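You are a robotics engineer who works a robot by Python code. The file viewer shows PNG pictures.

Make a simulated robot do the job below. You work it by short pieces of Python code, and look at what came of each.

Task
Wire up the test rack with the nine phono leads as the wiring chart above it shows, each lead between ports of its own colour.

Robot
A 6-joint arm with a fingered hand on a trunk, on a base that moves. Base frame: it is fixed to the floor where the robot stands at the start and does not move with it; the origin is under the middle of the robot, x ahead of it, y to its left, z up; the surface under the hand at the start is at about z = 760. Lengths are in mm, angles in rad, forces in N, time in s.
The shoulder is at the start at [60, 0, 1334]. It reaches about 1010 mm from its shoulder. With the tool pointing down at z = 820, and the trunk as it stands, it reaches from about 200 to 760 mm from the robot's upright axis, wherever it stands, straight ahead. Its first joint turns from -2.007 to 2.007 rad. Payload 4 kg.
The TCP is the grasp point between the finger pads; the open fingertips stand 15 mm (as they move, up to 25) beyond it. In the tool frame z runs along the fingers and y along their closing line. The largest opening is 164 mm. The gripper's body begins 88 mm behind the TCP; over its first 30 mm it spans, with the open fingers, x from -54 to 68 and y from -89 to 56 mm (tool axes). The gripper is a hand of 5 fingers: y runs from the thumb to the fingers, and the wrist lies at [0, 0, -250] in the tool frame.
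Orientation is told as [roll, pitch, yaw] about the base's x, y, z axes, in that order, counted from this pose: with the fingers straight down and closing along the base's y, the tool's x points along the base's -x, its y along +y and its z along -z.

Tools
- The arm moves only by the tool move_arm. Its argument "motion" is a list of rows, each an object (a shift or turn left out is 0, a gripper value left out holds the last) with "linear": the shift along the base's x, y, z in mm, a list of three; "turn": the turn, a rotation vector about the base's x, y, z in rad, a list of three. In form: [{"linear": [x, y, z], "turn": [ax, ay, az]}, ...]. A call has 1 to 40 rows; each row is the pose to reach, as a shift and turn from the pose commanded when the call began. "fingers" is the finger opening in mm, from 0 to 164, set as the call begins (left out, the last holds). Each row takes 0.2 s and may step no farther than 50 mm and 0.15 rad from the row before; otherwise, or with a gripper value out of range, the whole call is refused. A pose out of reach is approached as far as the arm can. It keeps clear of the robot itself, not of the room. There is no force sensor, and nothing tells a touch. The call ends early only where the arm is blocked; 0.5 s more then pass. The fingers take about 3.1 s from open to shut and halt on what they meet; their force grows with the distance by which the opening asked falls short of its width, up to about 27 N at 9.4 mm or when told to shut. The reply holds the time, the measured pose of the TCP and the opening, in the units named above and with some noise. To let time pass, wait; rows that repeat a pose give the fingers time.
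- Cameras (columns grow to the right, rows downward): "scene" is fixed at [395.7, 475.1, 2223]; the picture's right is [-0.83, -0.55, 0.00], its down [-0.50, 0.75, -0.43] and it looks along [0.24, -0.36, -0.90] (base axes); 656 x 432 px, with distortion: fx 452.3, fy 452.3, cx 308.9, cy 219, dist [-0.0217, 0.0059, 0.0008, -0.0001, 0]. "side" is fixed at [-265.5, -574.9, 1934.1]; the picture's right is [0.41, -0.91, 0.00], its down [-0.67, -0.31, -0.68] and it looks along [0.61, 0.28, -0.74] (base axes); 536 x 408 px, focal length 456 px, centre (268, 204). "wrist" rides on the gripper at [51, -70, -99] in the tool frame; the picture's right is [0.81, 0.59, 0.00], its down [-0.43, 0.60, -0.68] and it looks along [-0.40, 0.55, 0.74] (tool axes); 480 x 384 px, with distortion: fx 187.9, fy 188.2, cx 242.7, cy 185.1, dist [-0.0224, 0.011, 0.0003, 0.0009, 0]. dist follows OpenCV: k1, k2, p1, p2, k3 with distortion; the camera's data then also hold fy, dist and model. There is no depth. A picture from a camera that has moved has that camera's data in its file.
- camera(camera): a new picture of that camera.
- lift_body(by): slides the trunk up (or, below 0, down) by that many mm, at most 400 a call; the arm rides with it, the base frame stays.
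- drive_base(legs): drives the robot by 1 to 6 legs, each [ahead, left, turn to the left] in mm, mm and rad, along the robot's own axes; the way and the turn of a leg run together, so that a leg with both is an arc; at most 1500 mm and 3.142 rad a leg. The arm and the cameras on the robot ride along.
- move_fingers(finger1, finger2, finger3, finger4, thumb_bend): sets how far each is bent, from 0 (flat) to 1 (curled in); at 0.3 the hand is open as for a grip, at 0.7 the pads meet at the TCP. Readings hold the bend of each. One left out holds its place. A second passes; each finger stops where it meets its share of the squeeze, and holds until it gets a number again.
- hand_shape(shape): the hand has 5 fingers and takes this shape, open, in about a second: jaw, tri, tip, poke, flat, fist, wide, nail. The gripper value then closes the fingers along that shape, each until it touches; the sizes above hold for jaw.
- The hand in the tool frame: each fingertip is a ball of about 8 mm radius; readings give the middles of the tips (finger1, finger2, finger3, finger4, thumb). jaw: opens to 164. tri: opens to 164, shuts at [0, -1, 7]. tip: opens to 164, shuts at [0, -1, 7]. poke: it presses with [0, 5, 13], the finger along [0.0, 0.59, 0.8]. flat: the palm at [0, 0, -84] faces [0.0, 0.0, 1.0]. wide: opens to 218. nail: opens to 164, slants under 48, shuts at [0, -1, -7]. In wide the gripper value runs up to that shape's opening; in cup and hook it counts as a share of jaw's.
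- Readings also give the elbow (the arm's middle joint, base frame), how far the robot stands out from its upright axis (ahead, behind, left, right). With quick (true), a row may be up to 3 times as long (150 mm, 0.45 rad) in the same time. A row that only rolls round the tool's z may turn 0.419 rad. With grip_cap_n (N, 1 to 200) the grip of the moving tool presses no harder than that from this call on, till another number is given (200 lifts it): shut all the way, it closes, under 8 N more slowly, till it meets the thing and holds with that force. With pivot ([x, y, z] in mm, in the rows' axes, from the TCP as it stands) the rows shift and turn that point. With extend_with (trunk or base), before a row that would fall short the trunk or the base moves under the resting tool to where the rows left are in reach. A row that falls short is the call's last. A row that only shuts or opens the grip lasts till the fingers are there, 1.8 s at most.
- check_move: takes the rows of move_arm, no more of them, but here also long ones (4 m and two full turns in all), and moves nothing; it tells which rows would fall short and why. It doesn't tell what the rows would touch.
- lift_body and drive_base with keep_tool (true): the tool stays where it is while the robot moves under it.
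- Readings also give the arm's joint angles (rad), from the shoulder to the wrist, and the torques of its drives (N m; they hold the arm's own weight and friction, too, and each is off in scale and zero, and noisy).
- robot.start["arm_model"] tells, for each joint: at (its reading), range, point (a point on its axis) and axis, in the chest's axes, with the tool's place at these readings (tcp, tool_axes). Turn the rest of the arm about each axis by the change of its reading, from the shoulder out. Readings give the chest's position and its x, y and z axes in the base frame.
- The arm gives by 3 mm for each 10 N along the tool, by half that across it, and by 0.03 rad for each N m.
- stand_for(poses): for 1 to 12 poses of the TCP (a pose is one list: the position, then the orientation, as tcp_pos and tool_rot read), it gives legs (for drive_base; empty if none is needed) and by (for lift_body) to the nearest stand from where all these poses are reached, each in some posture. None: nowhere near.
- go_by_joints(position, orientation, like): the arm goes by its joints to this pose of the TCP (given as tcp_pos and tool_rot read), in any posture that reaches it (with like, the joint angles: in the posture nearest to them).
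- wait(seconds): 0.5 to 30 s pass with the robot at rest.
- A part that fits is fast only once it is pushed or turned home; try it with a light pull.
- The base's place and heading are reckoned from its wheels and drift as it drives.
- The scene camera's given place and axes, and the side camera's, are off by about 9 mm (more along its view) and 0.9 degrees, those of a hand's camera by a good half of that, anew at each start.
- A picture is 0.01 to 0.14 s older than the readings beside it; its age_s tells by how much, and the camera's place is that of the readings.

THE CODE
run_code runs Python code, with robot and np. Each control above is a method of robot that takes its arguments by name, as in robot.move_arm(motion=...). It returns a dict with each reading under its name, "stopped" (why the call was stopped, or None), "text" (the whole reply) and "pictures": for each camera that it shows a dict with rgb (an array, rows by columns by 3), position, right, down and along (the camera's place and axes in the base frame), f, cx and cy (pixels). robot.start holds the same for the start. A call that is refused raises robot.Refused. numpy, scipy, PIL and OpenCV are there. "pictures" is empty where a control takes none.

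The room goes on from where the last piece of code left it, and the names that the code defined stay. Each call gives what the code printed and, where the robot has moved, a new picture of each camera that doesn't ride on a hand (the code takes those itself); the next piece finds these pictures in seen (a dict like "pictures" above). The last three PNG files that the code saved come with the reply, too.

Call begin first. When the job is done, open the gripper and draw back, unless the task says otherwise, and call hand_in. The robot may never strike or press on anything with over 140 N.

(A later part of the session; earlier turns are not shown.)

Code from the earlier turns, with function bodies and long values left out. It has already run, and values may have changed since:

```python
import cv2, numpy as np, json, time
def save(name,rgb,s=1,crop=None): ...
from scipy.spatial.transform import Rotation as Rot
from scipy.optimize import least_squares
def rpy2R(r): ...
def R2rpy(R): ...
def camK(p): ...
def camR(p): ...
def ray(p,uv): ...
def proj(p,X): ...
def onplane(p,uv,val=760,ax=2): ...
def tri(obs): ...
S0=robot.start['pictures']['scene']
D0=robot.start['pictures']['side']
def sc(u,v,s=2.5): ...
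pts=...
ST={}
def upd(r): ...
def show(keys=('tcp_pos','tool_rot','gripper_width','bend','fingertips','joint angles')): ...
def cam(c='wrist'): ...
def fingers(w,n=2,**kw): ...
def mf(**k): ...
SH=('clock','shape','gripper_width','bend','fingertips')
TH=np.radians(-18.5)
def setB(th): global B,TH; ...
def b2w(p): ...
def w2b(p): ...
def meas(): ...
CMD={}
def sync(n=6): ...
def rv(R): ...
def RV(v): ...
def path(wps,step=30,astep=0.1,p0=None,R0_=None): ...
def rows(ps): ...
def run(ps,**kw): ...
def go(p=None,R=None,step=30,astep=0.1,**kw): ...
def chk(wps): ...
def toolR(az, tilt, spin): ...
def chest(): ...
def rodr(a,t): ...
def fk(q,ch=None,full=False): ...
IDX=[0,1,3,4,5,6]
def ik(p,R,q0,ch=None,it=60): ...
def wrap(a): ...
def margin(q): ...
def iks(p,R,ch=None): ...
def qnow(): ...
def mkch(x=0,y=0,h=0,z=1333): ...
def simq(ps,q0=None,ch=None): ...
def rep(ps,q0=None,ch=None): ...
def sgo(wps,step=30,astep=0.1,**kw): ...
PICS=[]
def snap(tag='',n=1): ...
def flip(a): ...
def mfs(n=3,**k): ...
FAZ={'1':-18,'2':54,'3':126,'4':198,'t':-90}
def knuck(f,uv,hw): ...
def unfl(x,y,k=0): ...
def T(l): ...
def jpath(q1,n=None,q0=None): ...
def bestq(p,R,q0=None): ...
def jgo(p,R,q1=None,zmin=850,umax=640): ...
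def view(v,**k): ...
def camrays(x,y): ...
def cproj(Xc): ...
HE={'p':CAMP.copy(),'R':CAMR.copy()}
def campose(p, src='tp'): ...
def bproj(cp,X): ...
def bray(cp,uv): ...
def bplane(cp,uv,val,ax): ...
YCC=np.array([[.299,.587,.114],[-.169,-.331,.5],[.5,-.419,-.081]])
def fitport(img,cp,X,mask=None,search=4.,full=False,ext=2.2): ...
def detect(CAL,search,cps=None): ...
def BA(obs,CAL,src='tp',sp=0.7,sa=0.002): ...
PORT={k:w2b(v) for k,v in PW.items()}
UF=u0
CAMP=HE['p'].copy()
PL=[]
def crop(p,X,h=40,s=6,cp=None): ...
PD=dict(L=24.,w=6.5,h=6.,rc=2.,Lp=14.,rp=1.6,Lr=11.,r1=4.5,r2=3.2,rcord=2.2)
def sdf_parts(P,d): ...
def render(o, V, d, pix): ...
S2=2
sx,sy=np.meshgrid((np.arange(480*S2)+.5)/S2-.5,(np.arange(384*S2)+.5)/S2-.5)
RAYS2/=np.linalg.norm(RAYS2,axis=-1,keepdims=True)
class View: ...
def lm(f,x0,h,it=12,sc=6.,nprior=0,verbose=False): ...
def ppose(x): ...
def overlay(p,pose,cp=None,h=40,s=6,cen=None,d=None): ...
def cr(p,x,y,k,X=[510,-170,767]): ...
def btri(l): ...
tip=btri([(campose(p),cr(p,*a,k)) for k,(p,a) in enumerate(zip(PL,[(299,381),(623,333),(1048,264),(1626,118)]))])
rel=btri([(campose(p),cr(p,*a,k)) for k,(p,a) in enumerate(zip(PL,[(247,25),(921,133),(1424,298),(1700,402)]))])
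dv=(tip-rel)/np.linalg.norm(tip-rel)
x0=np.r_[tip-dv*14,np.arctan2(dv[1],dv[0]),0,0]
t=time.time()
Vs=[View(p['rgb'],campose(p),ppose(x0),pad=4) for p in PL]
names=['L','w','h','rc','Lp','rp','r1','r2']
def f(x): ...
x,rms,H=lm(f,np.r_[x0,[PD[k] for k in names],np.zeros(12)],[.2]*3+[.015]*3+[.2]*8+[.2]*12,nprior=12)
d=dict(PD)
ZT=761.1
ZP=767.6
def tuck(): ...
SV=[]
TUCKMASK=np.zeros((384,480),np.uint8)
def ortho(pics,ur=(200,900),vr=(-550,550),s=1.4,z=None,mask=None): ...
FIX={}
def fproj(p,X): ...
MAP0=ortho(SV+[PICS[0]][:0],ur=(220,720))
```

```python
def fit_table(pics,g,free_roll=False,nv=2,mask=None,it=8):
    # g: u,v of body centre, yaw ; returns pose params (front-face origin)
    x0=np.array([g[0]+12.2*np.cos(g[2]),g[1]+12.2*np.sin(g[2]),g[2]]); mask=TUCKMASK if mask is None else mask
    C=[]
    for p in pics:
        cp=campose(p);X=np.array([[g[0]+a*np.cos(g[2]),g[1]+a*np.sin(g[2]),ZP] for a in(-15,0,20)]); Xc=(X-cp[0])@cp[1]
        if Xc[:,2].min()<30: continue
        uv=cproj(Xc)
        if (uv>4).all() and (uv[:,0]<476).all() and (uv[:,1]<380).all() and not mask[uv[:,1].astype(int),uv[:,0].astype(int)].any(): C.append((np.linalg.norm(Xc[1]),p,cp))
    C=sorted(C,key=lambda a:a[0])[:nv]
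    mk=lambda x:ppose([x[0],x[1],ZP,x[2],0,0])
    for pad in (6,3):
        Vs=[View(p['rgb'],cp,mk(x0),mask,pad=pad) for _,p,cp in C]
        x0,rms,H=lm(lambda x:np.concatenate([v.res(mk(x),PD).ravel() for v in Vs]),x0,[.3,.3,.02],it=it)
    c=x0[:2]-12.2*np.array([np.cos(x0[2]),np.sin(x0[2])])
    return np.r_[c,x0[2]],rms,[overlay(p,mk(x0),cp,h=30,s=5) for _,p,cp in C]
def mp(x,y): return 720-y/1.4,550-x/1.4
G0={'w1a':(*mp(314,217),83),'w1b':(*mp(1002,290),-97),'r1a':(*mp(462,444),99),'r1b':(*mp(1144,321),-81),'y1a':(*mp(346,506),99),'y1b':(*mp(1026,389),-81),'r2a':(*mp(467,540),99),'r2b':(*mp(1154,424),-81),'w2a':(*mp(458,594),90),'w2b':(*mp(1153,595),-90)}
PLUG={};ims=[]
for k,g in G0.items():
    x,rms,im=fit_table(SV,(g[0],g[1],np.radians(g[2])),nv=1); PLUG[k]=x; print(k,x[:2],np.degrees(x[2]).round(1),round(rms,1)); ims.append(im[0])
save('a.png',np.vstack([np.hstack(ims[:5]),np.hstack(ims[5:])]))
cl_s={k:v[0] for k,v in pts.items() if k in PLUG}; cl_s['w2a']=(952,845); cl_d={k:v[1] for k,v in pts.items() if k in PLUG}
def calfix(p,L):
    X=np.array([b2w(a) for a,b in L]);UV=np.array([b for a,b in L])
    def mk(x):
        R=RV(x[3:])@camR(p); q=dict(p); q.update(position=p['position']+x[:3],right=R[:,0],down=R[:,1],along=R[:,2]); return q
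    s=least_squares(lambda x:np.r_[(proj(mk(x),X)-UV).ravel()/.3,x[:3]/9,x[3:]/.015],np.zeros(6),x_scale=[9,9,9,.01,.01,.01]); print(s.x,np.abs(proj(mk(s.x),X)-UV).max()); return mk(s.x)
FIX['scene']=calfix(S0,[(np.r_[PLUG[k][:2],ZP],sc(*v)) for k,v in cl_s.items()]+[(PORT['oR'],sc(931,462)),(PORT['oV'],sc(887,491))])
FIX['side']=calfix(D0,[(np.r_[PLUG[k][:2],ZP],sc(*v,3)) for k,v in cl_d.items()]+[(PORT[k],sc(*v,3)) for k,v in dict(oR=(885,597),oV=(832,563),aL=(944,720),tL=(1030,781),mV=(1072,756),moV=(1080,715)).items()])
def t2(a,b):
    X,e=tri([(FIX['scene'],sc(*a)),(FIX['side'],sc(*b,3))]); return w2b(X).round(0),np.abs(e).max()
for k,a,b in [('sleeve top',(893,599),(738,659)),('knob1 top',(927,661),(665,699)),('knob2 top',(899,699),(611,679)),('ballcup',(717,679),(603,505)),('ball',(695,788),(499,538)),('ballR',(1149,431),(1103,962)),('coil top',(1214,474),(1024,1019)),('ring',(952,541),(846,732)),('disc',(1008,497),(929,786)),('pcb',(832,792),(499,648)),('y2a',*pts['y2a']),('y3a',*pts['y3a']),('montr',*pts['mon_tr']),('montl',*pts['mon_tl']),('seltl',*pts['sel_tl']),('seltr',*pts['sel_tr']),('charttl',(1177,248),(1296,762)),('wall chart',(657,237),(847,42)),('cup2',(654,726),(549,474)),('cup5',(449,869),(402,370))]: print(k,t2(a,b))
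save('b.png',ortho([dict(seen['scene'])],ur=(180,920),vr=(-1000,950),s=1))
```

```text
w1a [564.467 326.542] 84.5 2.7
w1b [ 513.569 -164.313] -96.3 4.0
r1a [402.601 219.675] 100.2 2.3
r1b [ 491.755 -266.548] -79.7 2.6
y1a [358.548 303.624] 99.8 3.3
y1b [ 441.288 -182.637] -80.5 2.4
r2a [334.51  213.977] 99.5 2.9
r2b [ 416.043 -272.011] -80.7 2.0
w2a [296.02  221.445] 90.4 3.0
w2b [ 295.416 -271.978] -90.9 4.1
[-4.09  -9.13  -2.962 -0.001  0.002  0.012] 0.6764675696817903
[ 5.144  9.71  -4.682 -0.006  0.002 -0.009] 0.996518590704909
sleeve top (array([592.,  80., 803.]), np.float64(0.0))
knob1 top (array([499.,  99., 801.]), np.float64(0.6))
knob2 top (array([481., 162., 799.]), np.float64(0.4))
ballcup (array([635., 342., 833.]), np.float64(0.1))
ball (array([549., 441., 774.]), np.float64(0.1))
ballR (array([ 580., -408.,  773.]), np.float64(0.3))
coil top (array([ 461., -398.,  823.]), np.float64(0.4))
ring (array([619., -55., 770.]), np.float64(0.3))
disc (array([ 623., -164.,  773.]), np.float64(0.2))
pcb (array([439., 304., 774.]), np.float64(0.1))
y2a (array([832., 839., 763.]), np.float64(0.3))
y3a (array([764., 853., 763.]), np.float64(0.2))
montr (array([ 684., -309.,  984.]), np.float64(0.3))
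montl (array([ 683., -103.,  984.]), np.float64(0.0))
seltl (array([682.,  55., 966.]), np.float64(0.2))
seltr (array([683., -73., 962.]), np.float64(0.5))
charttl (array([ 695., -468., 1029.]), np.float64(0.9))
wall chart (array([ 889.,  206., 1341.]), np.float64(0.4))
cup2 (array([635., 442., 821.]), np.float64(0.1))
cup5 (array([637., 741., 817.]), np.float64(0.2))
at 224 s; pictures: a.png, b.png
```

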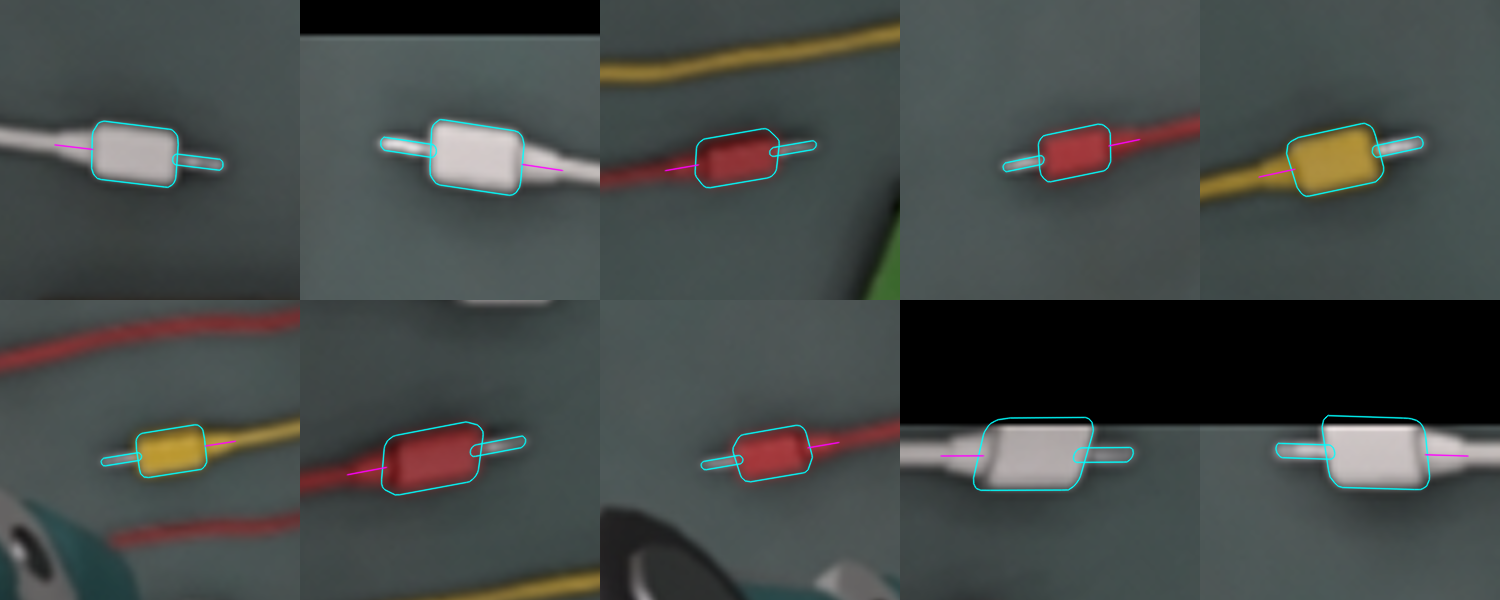

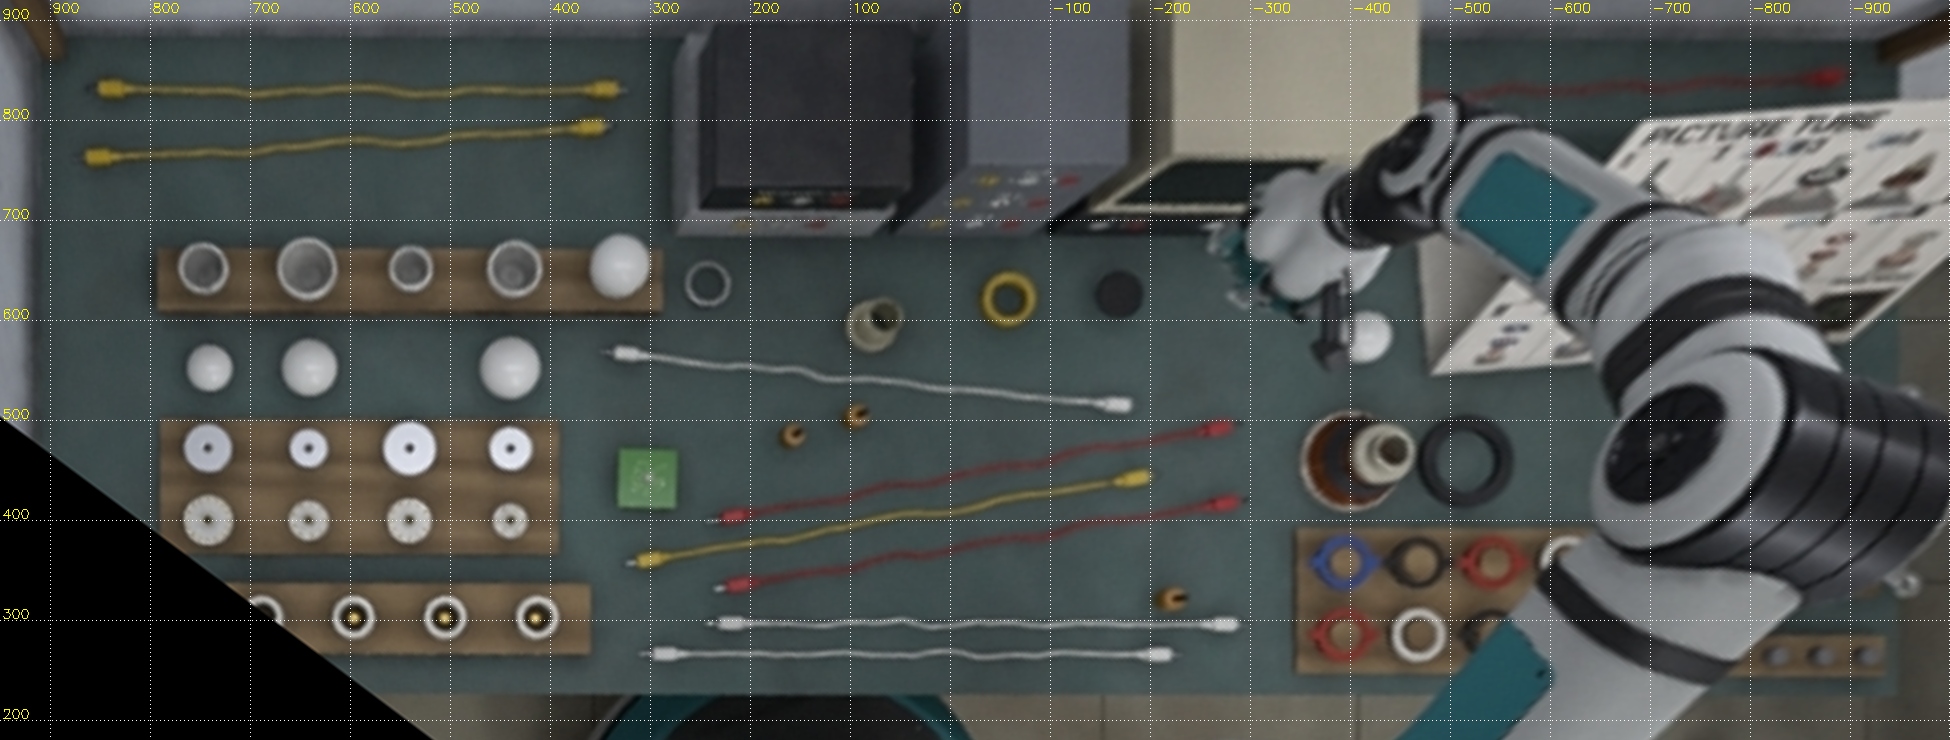

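```python
FT={0.3:[(75,-49),(86,-19),(90,7)],0.5:[(71,-45),(57,-17),(49,7)],0.66:[(51.5,-39.5),(33,-13),(15.5,6.5)],0.8:[(42,-39),(17,-20),(-7,-9)],0.9:[(36,-40),(8,-28),(-16.5,-28.5)],1.0:[(28,-42),(-6,-41),(-22,-52)]}
def handpts(b):
    P=[];ks=sorted(FT);A=np.array([FT[k] for k in ks],float).reshape(len(ks),-1)
    for f,bb in zip('1234t',b):
        J=np.vstack([[42,-90],np.array([np.interp(bb,ks,A[:,i]) for i in range(6)]).reshape(3,2)]);rad=[13,12,10.5,8.2]
        e=np.array([np.cos(np.radians(FAZ[f])),np.sin(np.radians(FAZ[f]))])
        for i in range(3):
            for t in np.linspace(0,1,6): 
                r,z=J[i]+(J[i+1]-J[i])*t; P.append([*(e*r),z,rad[i]+(rad[i+1]-rad[i])*t])
    for a in np.arange(0,360,30):
        for z in(-100,-125): P.append([42*np.cos(np.radians(a)),42*np.sin(np.radians(a)),z,15])
    for z,r in((-150,45),(-190,48),(-220,50),(-250,55)): P.append([0,0,z,r])
    P.append([*(CAMP-HE['R'][:,2]*12),22]);P.append([*(CAMP*[.8,.8,1]+[0,0,-35]),18])
    return np.array(P)
GRIP=[.9,.8,.66,1,.66];OPEN=[.9,.8,.625,1,.625]
CYL={'sleeve':(592,80,25,768),'sleeve2':(592,80,19,804),'knob1':(499,99,11,802),'knob2':(481,162,11,802),'knob3':(320,-215,11,802),'knob4':(630,-338,11,802),'yring':(619,-55,27,773),'disc':(623,-164,24,775),'gring':(635,244,23,773),'ballcup':(635,342,33,866),'coil':(460,-400,50,826),'ballR':(580,-408,27,795),'ballL':(549,441,31,800)}
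BOX={'table':(225,885,-945,930,0,ZT),'wall':(883,1000,-3000,3000,0,3000),'wallL':(0,1000,930,1000,0,3000),'disc pl':(UF,860,85,277,0,834),'recv':(UF,860,92,268,0,904),'sel':(UF,860,-74,57,0,965),'mon':(UF,860,-314,-98,0,986),'board':(607,672,288,792,0,782),'cups':(605,672,410,780,0,828),'pcb':(410,472,274,336,0,778),'board2':(365,500,393,790,0,795),'board3':(265,337,362,790,0,815),'board4':(245,392,-640,-345,0,790)}
def sdist(X):
    D={}
    for k,(u,v,r,z) in CYL.items():
        a=np.hypot(X[:,0]-u,X[:,1]-v)-r;b=X[:,2]-z; D[k]=np.hypot(np.maximum(a,0),np.maximum(b,0))+np.minimum(np.maximum(a,b),0)
    for k,b in BOX.items():
        lo=np.array(b[::2]);hi=np.array(b[1::2]);q=np.maximum(lo-X,X-hi); D[k]=np.linalg.norm(np.maximum(q,0),axis=1)+np.minimum(q.max(1),0)
    n1=np.array([-(1032-761),695-540.]);n1/=np.linalg.norm(n1);n2=np.array([1032-761,775-695.]);n2/=np.linalg.norm(n2)
    Y=X[:,[0,2]]-[695,1035]; a=np.maximum(np.maximum(Y@n1,Y@n2),Y[:,1]); b=np.maximum(X[:,1]+465,-900-X[:,1]); D['chart']=np.hypot(np.maximum(a,0),np.maximum(b,0))+np.minimum(np.maximum(a,b),0)
    return D
def clear(p,R,b=GRIP,q=None,n=3,skip=()):
    H=handpts(b);X=w2b(p+H[:,:3]@R.T);rad=H[:,3]
    if q is not None:
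        _,_,pts,_=fk(q,None,True); A=np.array([pts[5]+(pts[4]-pts[5])*t for t in np.linspace(0,1,6)]+[pts[3]]); X=np.vstack([X,w2b(A)]);rad=np.r_[rad,[55]*6,85]
    D=sdist(X); o=sorted([(round(float((d-rad).min()),1),k,int((d-rad).argmin())) for k,d in D.items() if k not in skip]); return o[:n]
PINCH=np.array([-4.47,-1.45,6.5]); TILT=45
def pickpose(x,tilt=None,back=14.,h=9.3):
    R=toolR(np.degrees(x[2]),tilt or TILT,18); c=np.r_[x[:2]+(12.2-back)*np.array([np.cos(x[2]),np.sin(x[2])]),ZT+h]
    return b2w(c)-R@PINCH,R
def nominal_inhand(tilt=None):
    p,R=pickpose(np.array([0,0,0.]),tilt); return R.T@(b2w([12.2,0,ZP])-p),R.T@B
def toolfor(X,G,roll=0,yaw=0,pitch=0):
    # tool pose that puts the plug's front centre at bench X, axis along +u, rolled (deg) about the axis
    Rp=B@Rot.from_euler('xyz',np.radians([roll,pitch,yaw])).as_matrix(); R=Rp@G[1].T; return b2w(X)-R@G[0],R
GN=nominal_inhand(); print(GN)
for k in PLUG:
    p,R=pickpose(PLUG[k]); s=iks(p,R); print(k,clear(p,R,OPEN,s[0]),[np.round(q[IDX],2).tolist() for q in s if margin(q)>0.05])
H=handpts(OPEN);p,R=pickpose(PLUG['y1b']);X=w2b(p+H[:,:3]@R.T);print((X[:,2]-H[:,3]-ZT)[:90].reshape(5,-1).round(0))
for k in ['dV','dL','dR','i1V','i1L','i1R','aL','aR','rV','i2R','oV','mV']:
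    for roll in (0,25):
        p,R=toolfor(PORT[k],GN,roll); s=iks(p,R); print(k,roll,clear(p,R,OPEN,s[0]),np.round(s[0][IDX],2), w2b(p+R@CAMP).round())
```

```text
(array([ 3.062,  0.997, 18.379]), array([[ 0.672,  0.309,  0.672],
       [ 0.219, -0.951,  0.219],
       [ 0.707,  0.   , -0.707]]))
w1a [(-6.5, 'board', 45), (-0.6, 'table', 53), (7.6, 'ballcup', 23)] [[0.07, 1.47, 1.39, -1.52, -0.73, 1.67], [0.07, 1.47, 1.39, 1.62, 0.73, -1.47]]
w1b [(-0.6, 'table', 53), (32.6, 'disc', 79), (49.9, 'yring', 76)] [[0.34, 1.43, 1.5, -1.27, 0.83, -2.17], [0.34, 1.43, 1.5, 1.87, -0.83, 0.98]]
r1a [(-0.6, 'table', 53), (2.6, 'knob2', 39), (40.8, 'knob1', 100)] [[0.27, 1.38, 1.79, 1.49, 0.78, -1.94], [0.27, 1.38, 1.79, -1.65, -0.78, 1.2]]
r1b [(-0.6, 'table', 53), (66.7, 'disc', 77), (73.8, 'coil', 23)] [[0.59, 1.4, 1.69, 1.18, -0.76, 1.18], [0.59, 1.4, 1.69, -1.96, 0.76, -1.96]]
y1a [(-2.4, 'pcb', 45), (-0.6, 'table', 53), (57.2, 'board3', 89)] [[0.02, 1.38, 1.87, -1.32, -0.81, 1.11], [0.02, 1.38, 1.87, 1.82, 0.81, -2.03]]
y1b [(-0.6, 'table', 53), (68.1, 'knob3', 41), (106.4, 'disc', 77)] [[0.4, 1.38, 1.85, 1.25, -0.81, 1.38], [0.4, 1.38, 1.85, -1.89, 0.81, -1.76]]
r2a [(-0.6, 'table', 53), (65.6, 'knob2', 41), (71.5, 'pcb', 51)] [[0.27, 1.39, 1.96, -1.46, -0.79, 0.96], [0.27, 1.39, 1.96, 1.68, 0.78, -2.18]]
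r2b [(-0.6, 'table', 53), (17.9, 'knob3', 40), (64.7, 'board4', 53)] [[0.66, 1.38, 1.87, 0.99, -0.84, 1.39], [0.66, 1.38, 1.87, -2.15, 0.84, -1.76]]
w2a [(-0.6, 'table', 53), (96.3, 'pcb', 47), (109.6, 'knob2', 41)] [[0.23, 1.43, 2.09, -1.14, -0.88, 0.76], [0.23, 1.43, 2.09, 2.0, 0.88, -2.38]]
w2b [(-0.6, 'table', 53), (0.8, 'knob3', 58), (67.9, 'board4', 89)] [[0.76, 1.41, 2.05, 0.92, -0.95, 1.62], [0.76, 1.41, 2.05, -2.22, 0.95, -1.53]]
[[92. 84. 77. 69. 62. 54. 54. 49. 45. 40. 36. 31. 31. 29. 27. 24. 22. 20.]
 [92. 85. 78. 71. 64. 57. 57. 52. 46. 41. 36. 31. 31. 27. 23. 19. 15. 11.]
 [59. 51. 44. 37. 29. 22. 22. 19. 16. 14. 11.  8.  8.  6.  5.  3.  1. -1.]
 [38. 34. 29. 24. 20. 15. 15. 20. 25. 30. 35. 40. 40. 44. 49. 53. 57. 61.]
 [59. 51. 44. 37. 29. 22. 22. 19. 16. 14. 11.  8.  8.  6.  5.  3.  1. -1.]]
dV 0 [(6.8, 'recv', 23), (7.4, 'disc pl', 89), (15.6, 'ballcup', 118)] [-0.1   1.35  1.57  0.55 -0.6   1.1 ] [614. 291. 891.]
dV 25 [(6.8, 'recv', 23), (7.4, 'disc pl', 53), (19.7, 'table', 53)] [ 0.06  1.38  1.62 -0.15 -0.74  1.87] [614. 244. 914.]
dL 0 [(6.8, 'recv', 23), (7.4, 'disc pl', 53), (26.2, 'gring', 85)] [-0.03  1.34  1.62  0.44 -0.62  1.15] [614. 255. 891.]
dL 25 [(6.8, 'recv', 23), (7.4, 'disc pl', 53), (15.8, 'sleeve2', 39)] [ 0.14  1.38  1.64 -0.24 -0.76  1.88] [614. 208. 914.]
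dR 0 [(6.8, 'recv', 23), (7.4, 'disc pl', 53), (14.8, 'sleeve2', 41)] [ 0.05  1.33  1.66  0.34 -0.64  1.19] [614. 219. 891.]
dR 25 [(-2.0, 'sleeve2', 40), (6.8, 'recv', 23), (7.4, 'disc pl', 53)] [ 0.22  1.37  1.66 -0.32 -0.77  1.88] [614. 172. 914.]
i1V 0 [(6.8, 'sel', 23), (16.9, 'sleeve2', 77), (27.5, 'disc pl', 86)] [ 0.31  1.31  1.72  0.03 -0.68  1.25] [614. 103. 895.]
i1V 25 [(6.8, 'sel', 23), (17.5, 'yring', 43), (23.4, 'table', 53)] [ 0.49  1.36  1.66 -0.62 -0.78  1.93] [614.  57. 918.]
i1L 0 [(6.8, 'sel', 23), (26.6, 'sleeve2', 77), (28.8, 'yring', 50)] [ 0.39  1.31  1.72 -0.07 -0.68  1.27] [614.  67. 895.]
i1L 25 [(6.8, 'sel', 23), (13.6, 'yring', 47), (23.4, 'table', 53)] [ 0.57  1.37  1.64 -0.72 -0.77  1.95] [614.  21. 918.]
i1R 0 [(6.8, 'sel', 23), (23.2, 'mon', 23), (28.2, 'yring', 52)] [ 0.47  1.31  1.71 -0.16 -0.67  1.28] [614.  31. 895.]
i1R 25 [(7.4, 'sel', 53), (7.7, 'mon', 23), (16.6, 'yring', 47)] [ 0.64  1.38  1.61 -0.82 -0.76  1.99] [614. -15. 918.]
aL 0 [(6.8, 'mon', 23), (21.5, 'disc', 51), (28.8, 'sel', 86)] [ 0.66  1.34  1.63 -0.41 -0.63  1.35] [614. -58. 891.]
aL 25 [(6.8, 'mon', 23), (7.5, 'disc', 47), (19.5, 'table', 53)] [ 0.82  1.42  1.48 -1.09 -0.74  2.12] [ 614. -104.  914.]
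aR 0 [(6.8, 'mon', 23), (24.6, 'disc', 88), (28.9, 'table', 53)] [ 0.74  1.35  1.59 -0.52 -0.6   1.4 ] [614. -93. 891.]
aR 25 [(6.8, 'mon', 23), (19.6, 'table', 53), (20.1, 'disc', 50)] [ 0.88  1.43  1.41 -1.2  -0.73  2.2 ] [ 614. -140.  914.]
rV 0 [(7.4, 'recv', 89), (30.3, 'disc pl', 89), (37.9, 'ballcup', 77)] [-0.1   1.16  1.73  0.58 -0.57  1.06] [614. 291. 962.]
rV 25 [(7.4, 'recv', 53), (22.0, 'disc pl', 53), (60.8, 'ballcup', 81)] [ 0.06  1.19  1.78 -0.16 -0.7   1.87] [614. 244. 985.]
i2R 0 [(6.8, 'sel', 23), (23.2, 'mon', 23), (83.5, 'yring', 53)] [ 0.47  1.15  1.84 -0.17 -0.63  1.29] [614.  31. 955.]
i2R 25 [(7.4, 'sel', 53), (7.7, 'mon', 23), (73.8, 'yring', 50)] [ 0.64  1.21  1.75 -0.84 -0.74  2.02] [614. -15. 978.]
oV 0 [(7.4, 'sel', 89), (39.0, 'recv', 87), (80.5, 'mon', 41)] [ 0.31  0.98  1.96  0.03 -0.59  1.25] [ 614.  103. 1015.]
oV 25 [(6.9, 'sel', 23), (46.0, 'recv', 89), (66.6, 'mon', 21)] [ 0.49  1.03  1.91 -0.67 -0.72  1.99] [ 614.   57. 1038.]
mV 0 [(6.8, 'mon', 23), (72.1, 'knob4', 50), (102.9, 'table', 53)] [ 0.93  1.21  1.56 -0.95 -0.52  1.68] [ 614. -205.  965.]
mV 25 [(7.4, 'mon', 53), (56.2, 'knob4', 46), (84.4, 'ballR', 41)] [ 1.05  1.33  1.33  1.57  0.76 -0.65] [ 614. -252.  988.]
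at 224 s; pictures: none, as the robot has not moved
```

```python
def checkpath(ps,b=GRIP,lim=5,skip=(),q0=None,verbose=True):
    Q=simq(ps,q0); w=min([clear(p,R,b,q[:7],1,skip)[0]+(i,) for i,((p,R),q) in enumerate(zip(ps,Q))])
    q0=qnow() if q0 is None else q0
    d=np.abs(np.diff(np.vstack([q0,Q[:,:7]]),axis=0)).max(); m=min(margin(q) for q in Q)
    ok=w[0]>=lim and m>0.03 and d<0.4 and Q[:,7].max()<1e-3
    if verbose or not ok: print('path',len(ps),'clear',w,'margin %.2f step %.2f err %.4f'%(m,d,Q[:,7].max()),Q[-1,IDX].round(2))
    return ok
def cgo(wps,step=30,astep=0.1,lim=5,skip=(),verbose=False,**kw):
    ps=path(wps,step,astep)
    if not checkpath(ps,ST['bend'],lim,skip,verbose=verbose): raise RuntimeError('path not ok')
    if not run(ps,**kw): raise RuntimeError('move failed')
def cjgo(p,R,q1=None,lim=25,verbose=False):
    q1=bestq(p,R) if q1 is None else q1
    ps=jpath(q1); ps[-1]=(np.array(p),R)
    w=min([clear(a,b,ST['bend'],None,1)[0] for a,b in ps])
    if w[0]<lim: raise RuntimeError('jpath %s'%(w,))
    if not run(ps): raise RuntimeError('move failed')
    if np.abs(qnow()-q1).max()>0.3: print('other posture',qnow(),q1)
def wait(s=0.6): upd(robot.wait(seconds=s))
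def lookpose(x,tilt=None):
    p,R=pickpose(x,tilt); return p+b2w([-60*np.cos(x[2]),-60*np.sin(x[2]),45]),R
cjgo(b2w([500,0,930]),toolR(0,0,18))
cjgo(b2w([500,0,930]),toolR(0,45,18))
p,R=lookpose(PLUG['y1b'])
cjgo(p+[0,0,70],R); cgo([(p,R)]); wait()
a=snap('look',4); x,rms,im=fit_table([a],PLUG['y1b']); print(x,PLUG['y1b'],rms); show()
save('a.png',a['rgb'],2); save('b.png',im[0])
```

```text
[ 441.838 -182.512   -1.407] [ 441.288 -182.637   -1.405] 2.890850587289001
tcp_pos [367.5, -255.1, 822.2]; tool_rot [0.303, 0.733, 1.84]; gripper_width 26.3; bend [0.9, 0.8, 0.65, 1.0, 0.66]; fingertips [[-14.4, 5.9, -28.2], [-4.8, -4.2, -9.9], [-11.1, 14.7, 7.2], [22.0, 7.3, -52.8], [0.0, -14.7, 4.2]]; joint angles [0.236, 1.251, 0.0, 1.993, 1.398, -0.794, 1.4];
at 237 s; pictures: scene, side, a.png, b.png
```

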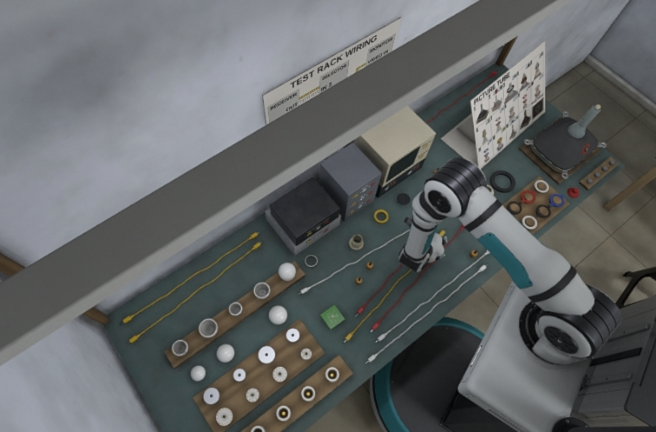

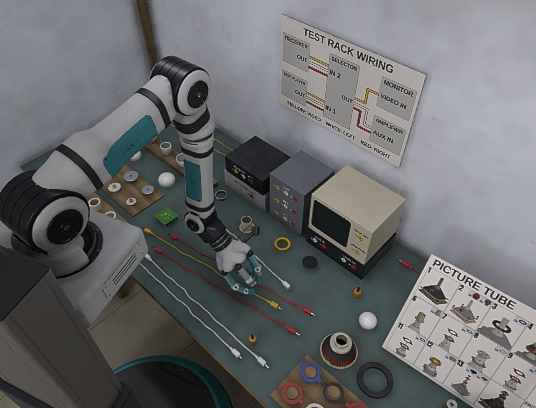

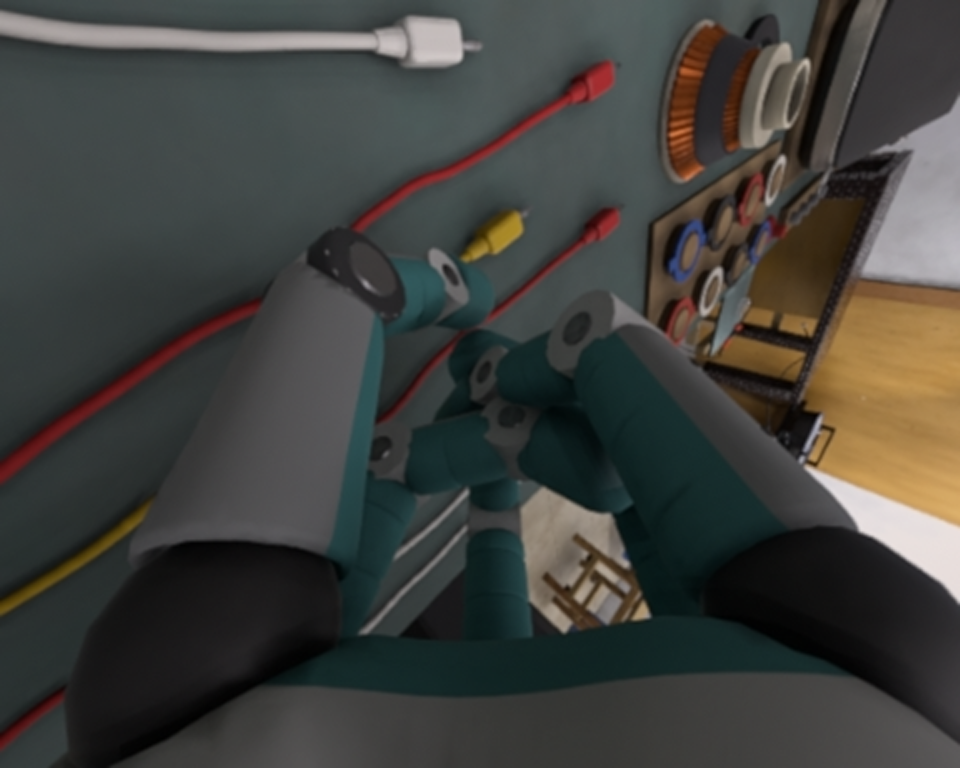

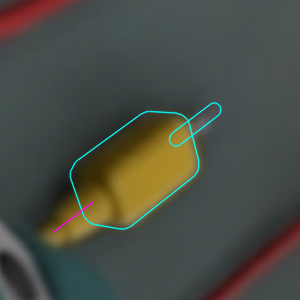

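```python
PLUG['y1b']=(x+PLUG['y1b'])/2
def tips():
    F=np.array(ST['fingertips']); p,R=meas(); return w2b(p+F[[2,4]]@R.T)
def st(): print('bend',ST['bend'],'f3,th',ST['fingertips'][2],ST['fingertips'][4],'err',w2b(np.array(ST['tcp_pos'])-CMD['p']).round(1),(w2b(rv(meas()[1]@CMD['R'].T))*1000).round(0))
mfs(finger3=.62,thumb_bend=.62); st()
p,R=pickpose(PLUG['y1b'])
cgo([(p+[0,0,20],R)]); st(); print(tips())
cgo([(p+[0,0,4],R)],step=8,lim=0); wait(); st(); print(tips())
cgo([(p+[0,0,1],R)],step=8,lim=-2); wait(); st(); print(tips())
a=snap('pre',3)
x=PLUG['y1b'];ps=ppose([x[0]+12.2*np.cos(x[2]),x[1]+12.2*np.sin(x[2]),ZP,x[2],0,0])
save('a.png',overlay(a,ps,h=60,s=6))
```

```text
bend [0.9, 0.8, 0.62, 1.0, 0.63] f3,th [-14.7, 20.1, 7.0] [0.0, -20.2, 3.2] err [-0.6 -2.1 -1.1] [1. 2. 1.]
bend [0.9, 0.8, 0.62, 1.0, 0.63] f3,th [-14.7, 20.1, 7.0] [0.0, -20.2, 3.2] err [-1.5 -1.6 -0.4] [2. 3. 1.]
[[ 416.11  -184.454  787.53 ]
 [ 458.137 -175.785  791.171]]
bend [0.9, 0.8, 0.62, 1.0, 0.63] f3,th [-14.7, 20.1, 7.0] [0.0, -20.2, 3.2] err [-0.7 -1.7 -0.6] [4. 5. 1.]
[[ 416.89  -184.589  771.351]
 [ 458.921 -175.926  774.958]]
bend [0.9, 0.8, 0.62, 1.0, 0.63] f3,th [-13.8, 19.5, 6.6] [0.0, -20.2, 3.2] err [ 0.2 -0.1  0.2] [4. 5. 1.]
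[[ 418.699 -183.052  769.904]
 [ 459.858 -174.337  772.758]]
at 242 s; pictures: scene, side, a.png
```

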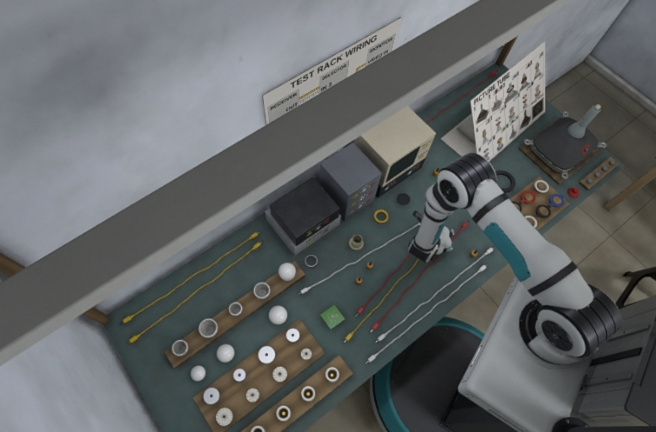

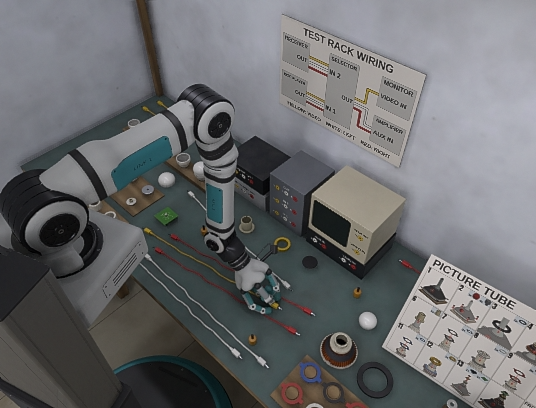

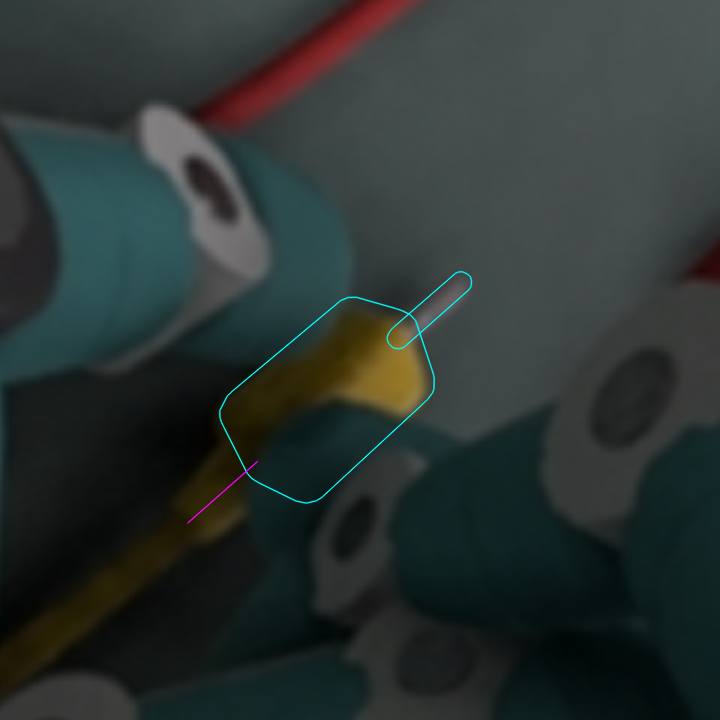

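```python
cgo([(p+[0,0,45],R)],step=15,lim=-2); st()
for b in [.5,.5,.6,.6,.63,.66,.66,.62,.62]:
    mf(finger3=b,thumb_bend=b); print(b,end=' '); st()
for b in [.55,.62,.66,.62]:
    mf(thumb_bend=b); print(b,end=' '); st()
```

```text
bend [0.9, 0.8, 0.62, 1.0, 0.63] f3,th [-15.4, 20.1, 6.9] [0.0, -20.2, 3.2] err [-0.5 -1.3 -0.3] [4. 3. 2.]
0.5 bend [0.9, 0.8, 0.5, 1.0, 0.5] f3,th [-28.0, 38.4, 6.7] [-0.8, -46.4, 5.1] err [-0.4 -1.5 -0.6] [2. 5. 0.]
0.5 bend [0.9, 0.8, 0.5, 1.0, 0.5] f3,th [-28.0, 38.4, 6.7] [0.0, -48.8, 7.0] err [-0.4 -1.5 -0.5] [2. 5. 0.]
0.6 bend [0.9, 0.8, 0.6, 1.0, 0.61] f3,th [-17.0, 24.7, 7.1] [0.2, -26.0, 4.6] err [-0.4 -1.5 -0.5] [2. 5. 0.]
0.6 bend [0.9, 0.8, 0.6, 1.0, 0.61] f3,th [-17.0, 24.7, 7.1] [0.0, -25.2, 3.4] err [-0.4 -1.5 -0.5] [2. 5. 0.]
0.63 bend [0.9, 0.8, 0.63, 1.0, 0.64] f3,th [-13.2, 17.7, 6.8] [-0.4, -20.2, 5.6] err [-0.4 -1.5 -0.5] [2. 5. 0.]
0.66 bend [0.9, 0.8, 0.66, 1.0, 0.69] f3,th [-9.9, 12.2, 7.4] [0.0, -14.3, 5.0] err [-0.4 -1.5 -0.5] [2. 5. 0.]
0.66 bend [0.9, 0.8, 0.66, 1.0, 0.69] f3,th [-9.9, 12.2, 7.4] [0.0, -14.3, 5.0] err [-0.4 -1.5 -0.5] [2. 5. 0.]
0.62 bend [0.9, 0.8, 0.62, 1.0, 0.63] f3,th [-13.5, 20.0, 6.9] [0.2, -20.6, 4.0] err [-0.4 -1.5 -0.5] [2. 5. 0.]
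0.62 bend [0.9, 0.8, 0.62, 1.0, 0.63] f3,th [-13.5, 20.0, 6.9] [0.1, -21.5, 5.0] err [-0.4 -1.5 -0.5] [2. 5. 0.]
0.55 bend [0.9, 0.8, 0.62, 1.0, 0.56] f3,th [-13.5, 20.0, 6.9] [0.1, -35.1, 4.9] err [-0.4 -1.5 -0.5] [2. 5. 0.]
0.62 bend [0.9, 0.8, 0.62, 1.0, 0.63] f3,th [-13.5, 20.0, 6.9] [0.1, -21.5, 5.0] err [-0.4 -1.5 -0.5] [2. 5. 0.]
0.66 bend [0.9, 0.8, 0.62, 1.0, 0.68] f3,th [-13.5, 20.0, 6.9] [-0.5, -13.5, 5.4] err [-0.4 -1.5 -0.5] [2. 5. 0.]
0.62 bend [0.9, 0.8, 0.62, 1.0, 0.63] f3,th [-13.5, 20.0, 6.9] [0.1, -20.5, 3.8] err [-0.4 -1.5 -0.5] [2. 5. 0.]
at 256 s; pictures: scene, side
```

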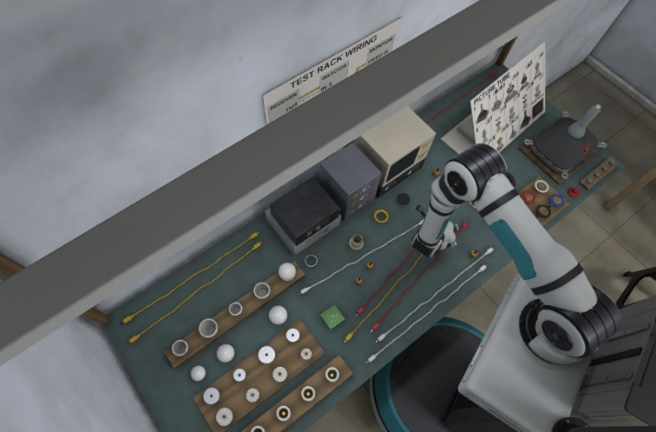

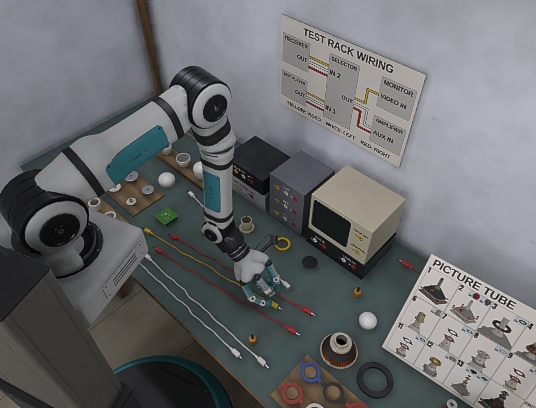

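```python
TIPT=np.array([0,-14.4,4.9]);TIP3=np.array([-8.7,12.0,6.9]); PINCH=(TIPT+TIP3)/2
def gripR(az,tilt):
    l=(TIPT-TIP3);l/=np.linalg.norm(l); z=np.array([0,0,1.]);z=z-l*(z@l);z/=np.linalg.norm(z); f=np.cross(z,l)
    a=np.radians(az)+TH;t=np.radians(tilt);h=np.array([np.cos(a),np.sin(a),0]);Z=np.array([0,0,1.]);L=np.cross(Z,h)
    zz=np.sin(t)*h-np.cos(t)*Z; ff=np.cross(zz,L)
    return np.c_[ff,L,zz]@np.c_[f,l,z].T
def pickpose(x,tilt=None,back=14.,h=9.3):
    R=gripR(np.degrees(x[2]),tilt or TILT); c=np.r_[x[:2]+(12.2-back)*np.array([np.cos(x[2]),np.sin(x[2])]),ZT+h]
    return b2w(c)-R@PINCH,R
print(rv(gripR(0,45)@toolR(0,45,18).T)@B); GN=nominal_inhand(); print(GN)
mfs(finger3=.625,thumb_bend=.615)
p,R=pickpose(PLUG['y1b'])
cgo([(p+[0,0,20],R)]); cgo([(p+[0,0,0.5],R)],step=8,lim=-3); wait(); st(); print(tips())
ims=[]
for b in [.65,.67,.69,.72]:
    mf(finger3=b,thumb_bend=b-.01); print(b,end=' '); st(); print(tips().round(1).tolist()); a=snap('g',2); ims.append(overlay(a,ps,h=40,s=6))
save('a.png',np.hstack(ims))
```

```text
[-0.054  0.    -0.048]
(array([ 3.439,  0.469, 17.749]), array([[ 0.687,  0.312,  0.656],
       [ 0.173, -0.947,  0.27 ],
       [ 0.705, -0.072, -0.705]]))
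bend [0.9, 0.8, 0.62, 1.0, 0.63] f3,th [-13.5, 20.0, 6.9] [0.3, -19.5, -1.5] err [-0.8 -1.5  0.7] [4. 5. 4.]
[[ 417.475 -184.248  770.669]
 [ 458.672 -173.922  774.847]]
0.65 bend [0.9, 0.8, 0.65, 1.0, 0.65] f3,th [-10.6, 15.2, 7.0] [0.0, -14.6, -2.2] err [-0.5 -1.5  0.7] [2. 2. 3.]
[[423.3, -184.6, 771.1], [454.3, -174.9, 776.5]]
0.67 bend [0.9, 0.81, 0.67, 1.0, 0.7] f3,th [-9.5, 12.5, 6.3] [-0.7, -11.2, 0.2] err [-0.6 -1.6  0.6] [2. 2. 3.]
[[426.1, -183.9, 771.5], [451.0, -177.3, 775.2]]
0.69 bend [0.91, 0.81, 0.65, 1.0, 0.68] f3,th [-8.8, 12.7, 8.7] [-0.6, -9.1, 0.3] err [-0.5 -1.7  0.9] [3. 4. 6.]
[[426.5, -186.3, 770.7], [449.3, -178.3, 776.0]]
0.72 bend [0.91, 0.81, 0.63, 1.0, 0.77] f3,th [-9.3, 16.2, 9.8] [0.7, -2.1, 4.3] err [ 0.8 -1.8  1. ] [3. 1. 5.]
[[424.4, -188.0, 770.6], [445.0, -184.3, 776.0]]
at 265 s; pictures: scene, side, a.png
```

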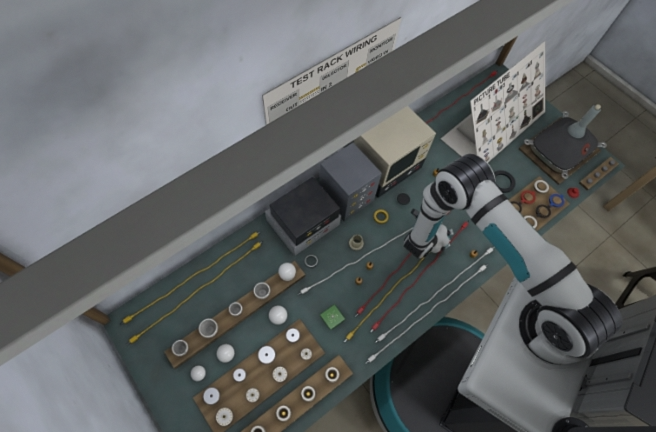

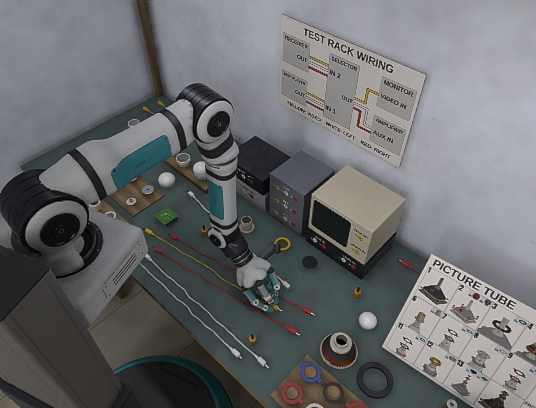

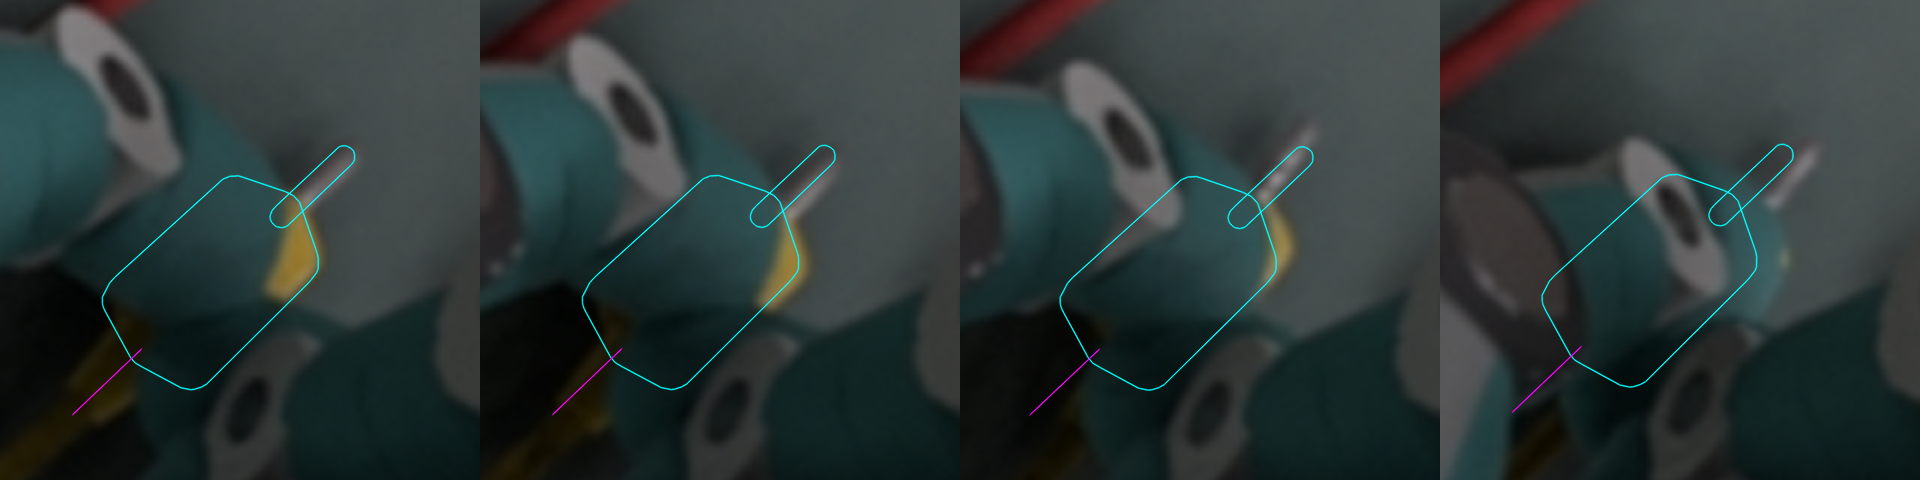

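```python
mfs(finger3=.62,thumb_bend=.61); st()
cgo([(p+[0,0,70],R)],step=15,lim=-4); st()
def tuck2(order):
    mfs(finger3=.5,thumb_bend=.5); mfs(finger2=.5); mfs(finger1=.5); mfs(finger4=.5); mfs(finger1=.5,finger2=.5,finger3=.5,finger4=.5,thumb_bend=.5)
    for k,b in order: mfs(n=4,**{k:b}); show(('bend','fingertips'))
tuck2([('finger2',1.),('thumb_bend',1.),('finger4',.85)])
for b in [.62,.66]:
    mfs(finger1=b,finger3=b); show(('bend','fingertips'))
a=snap('d',3); save('a.png',a['rgb'],2.5)
```

```text
bend [0.91, 0.81, 0.63, 1.0, 0.62] f3,th [-12.9, 18.6, 7.1] [-0.1, -17.7, -3.6] err [-0.8 -1.3  0.5] [2. 2. 2.]
bend [0.91, 0.81, 0.62, 1.0, 0.62] f3,th [-14.1, 18.6, 7.3] [0.6, -22.6, 3.9] err [-0.6 -2.6 -0.5] [0. 3. 1.]
bend [0.5, 1.0, 0.5, 0.5, 0.5]; fingertips [[45.4, -15.3, 6.8], [-12.5, -17.1, -46.8], [-27.9, 38.5, 6.5], [-46.2, -15.3, 6.3], [-0.3, -48.9, 7.5]]; 
bend [0.5, 1.0, 0.5, 0.5, 0.92]; fingertips [[45.4, -15.3, 6.8], [-13.9, -14.2, -49.9], [-27.9, 38.5, 6.5], [-46.2, -15.3, 6.3], [0.0, 17.9, -23.2]]; 
bend [0.5, 1.0, 0.5, 0.79, 0.89]; fingertips [[45.4, -15.3, 6.8], [-14.6, -13.8, -49.7], [-27.9, 38.5, 6.5], [4.9, 1.8, -9.7], [-0.2, 19.1, -25.0]]; 
bend [0.62, 1.0, 0.62, 0.79, 0.89]; fingertips [[22.8, -7.9, 7.8], [-15.2, -14.0, -51.0], [-13.6, 20.4, 5.7], [5.7, 2.9, -8.5], [-0.2, 19.1, -25.0]]; 
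bend [0.66, 1.0, 0.66, 0.8, 0.9]; fingertips [[15.9, -4.8, 7.5], [-15.2, -14.0, -51.0], [-9.8, 13.0, 7.0], [5.7, 2.9, -8.5], [-0.2, 21.0, -27.8]];
at 299 s; pictures: scene, side, a.png
```

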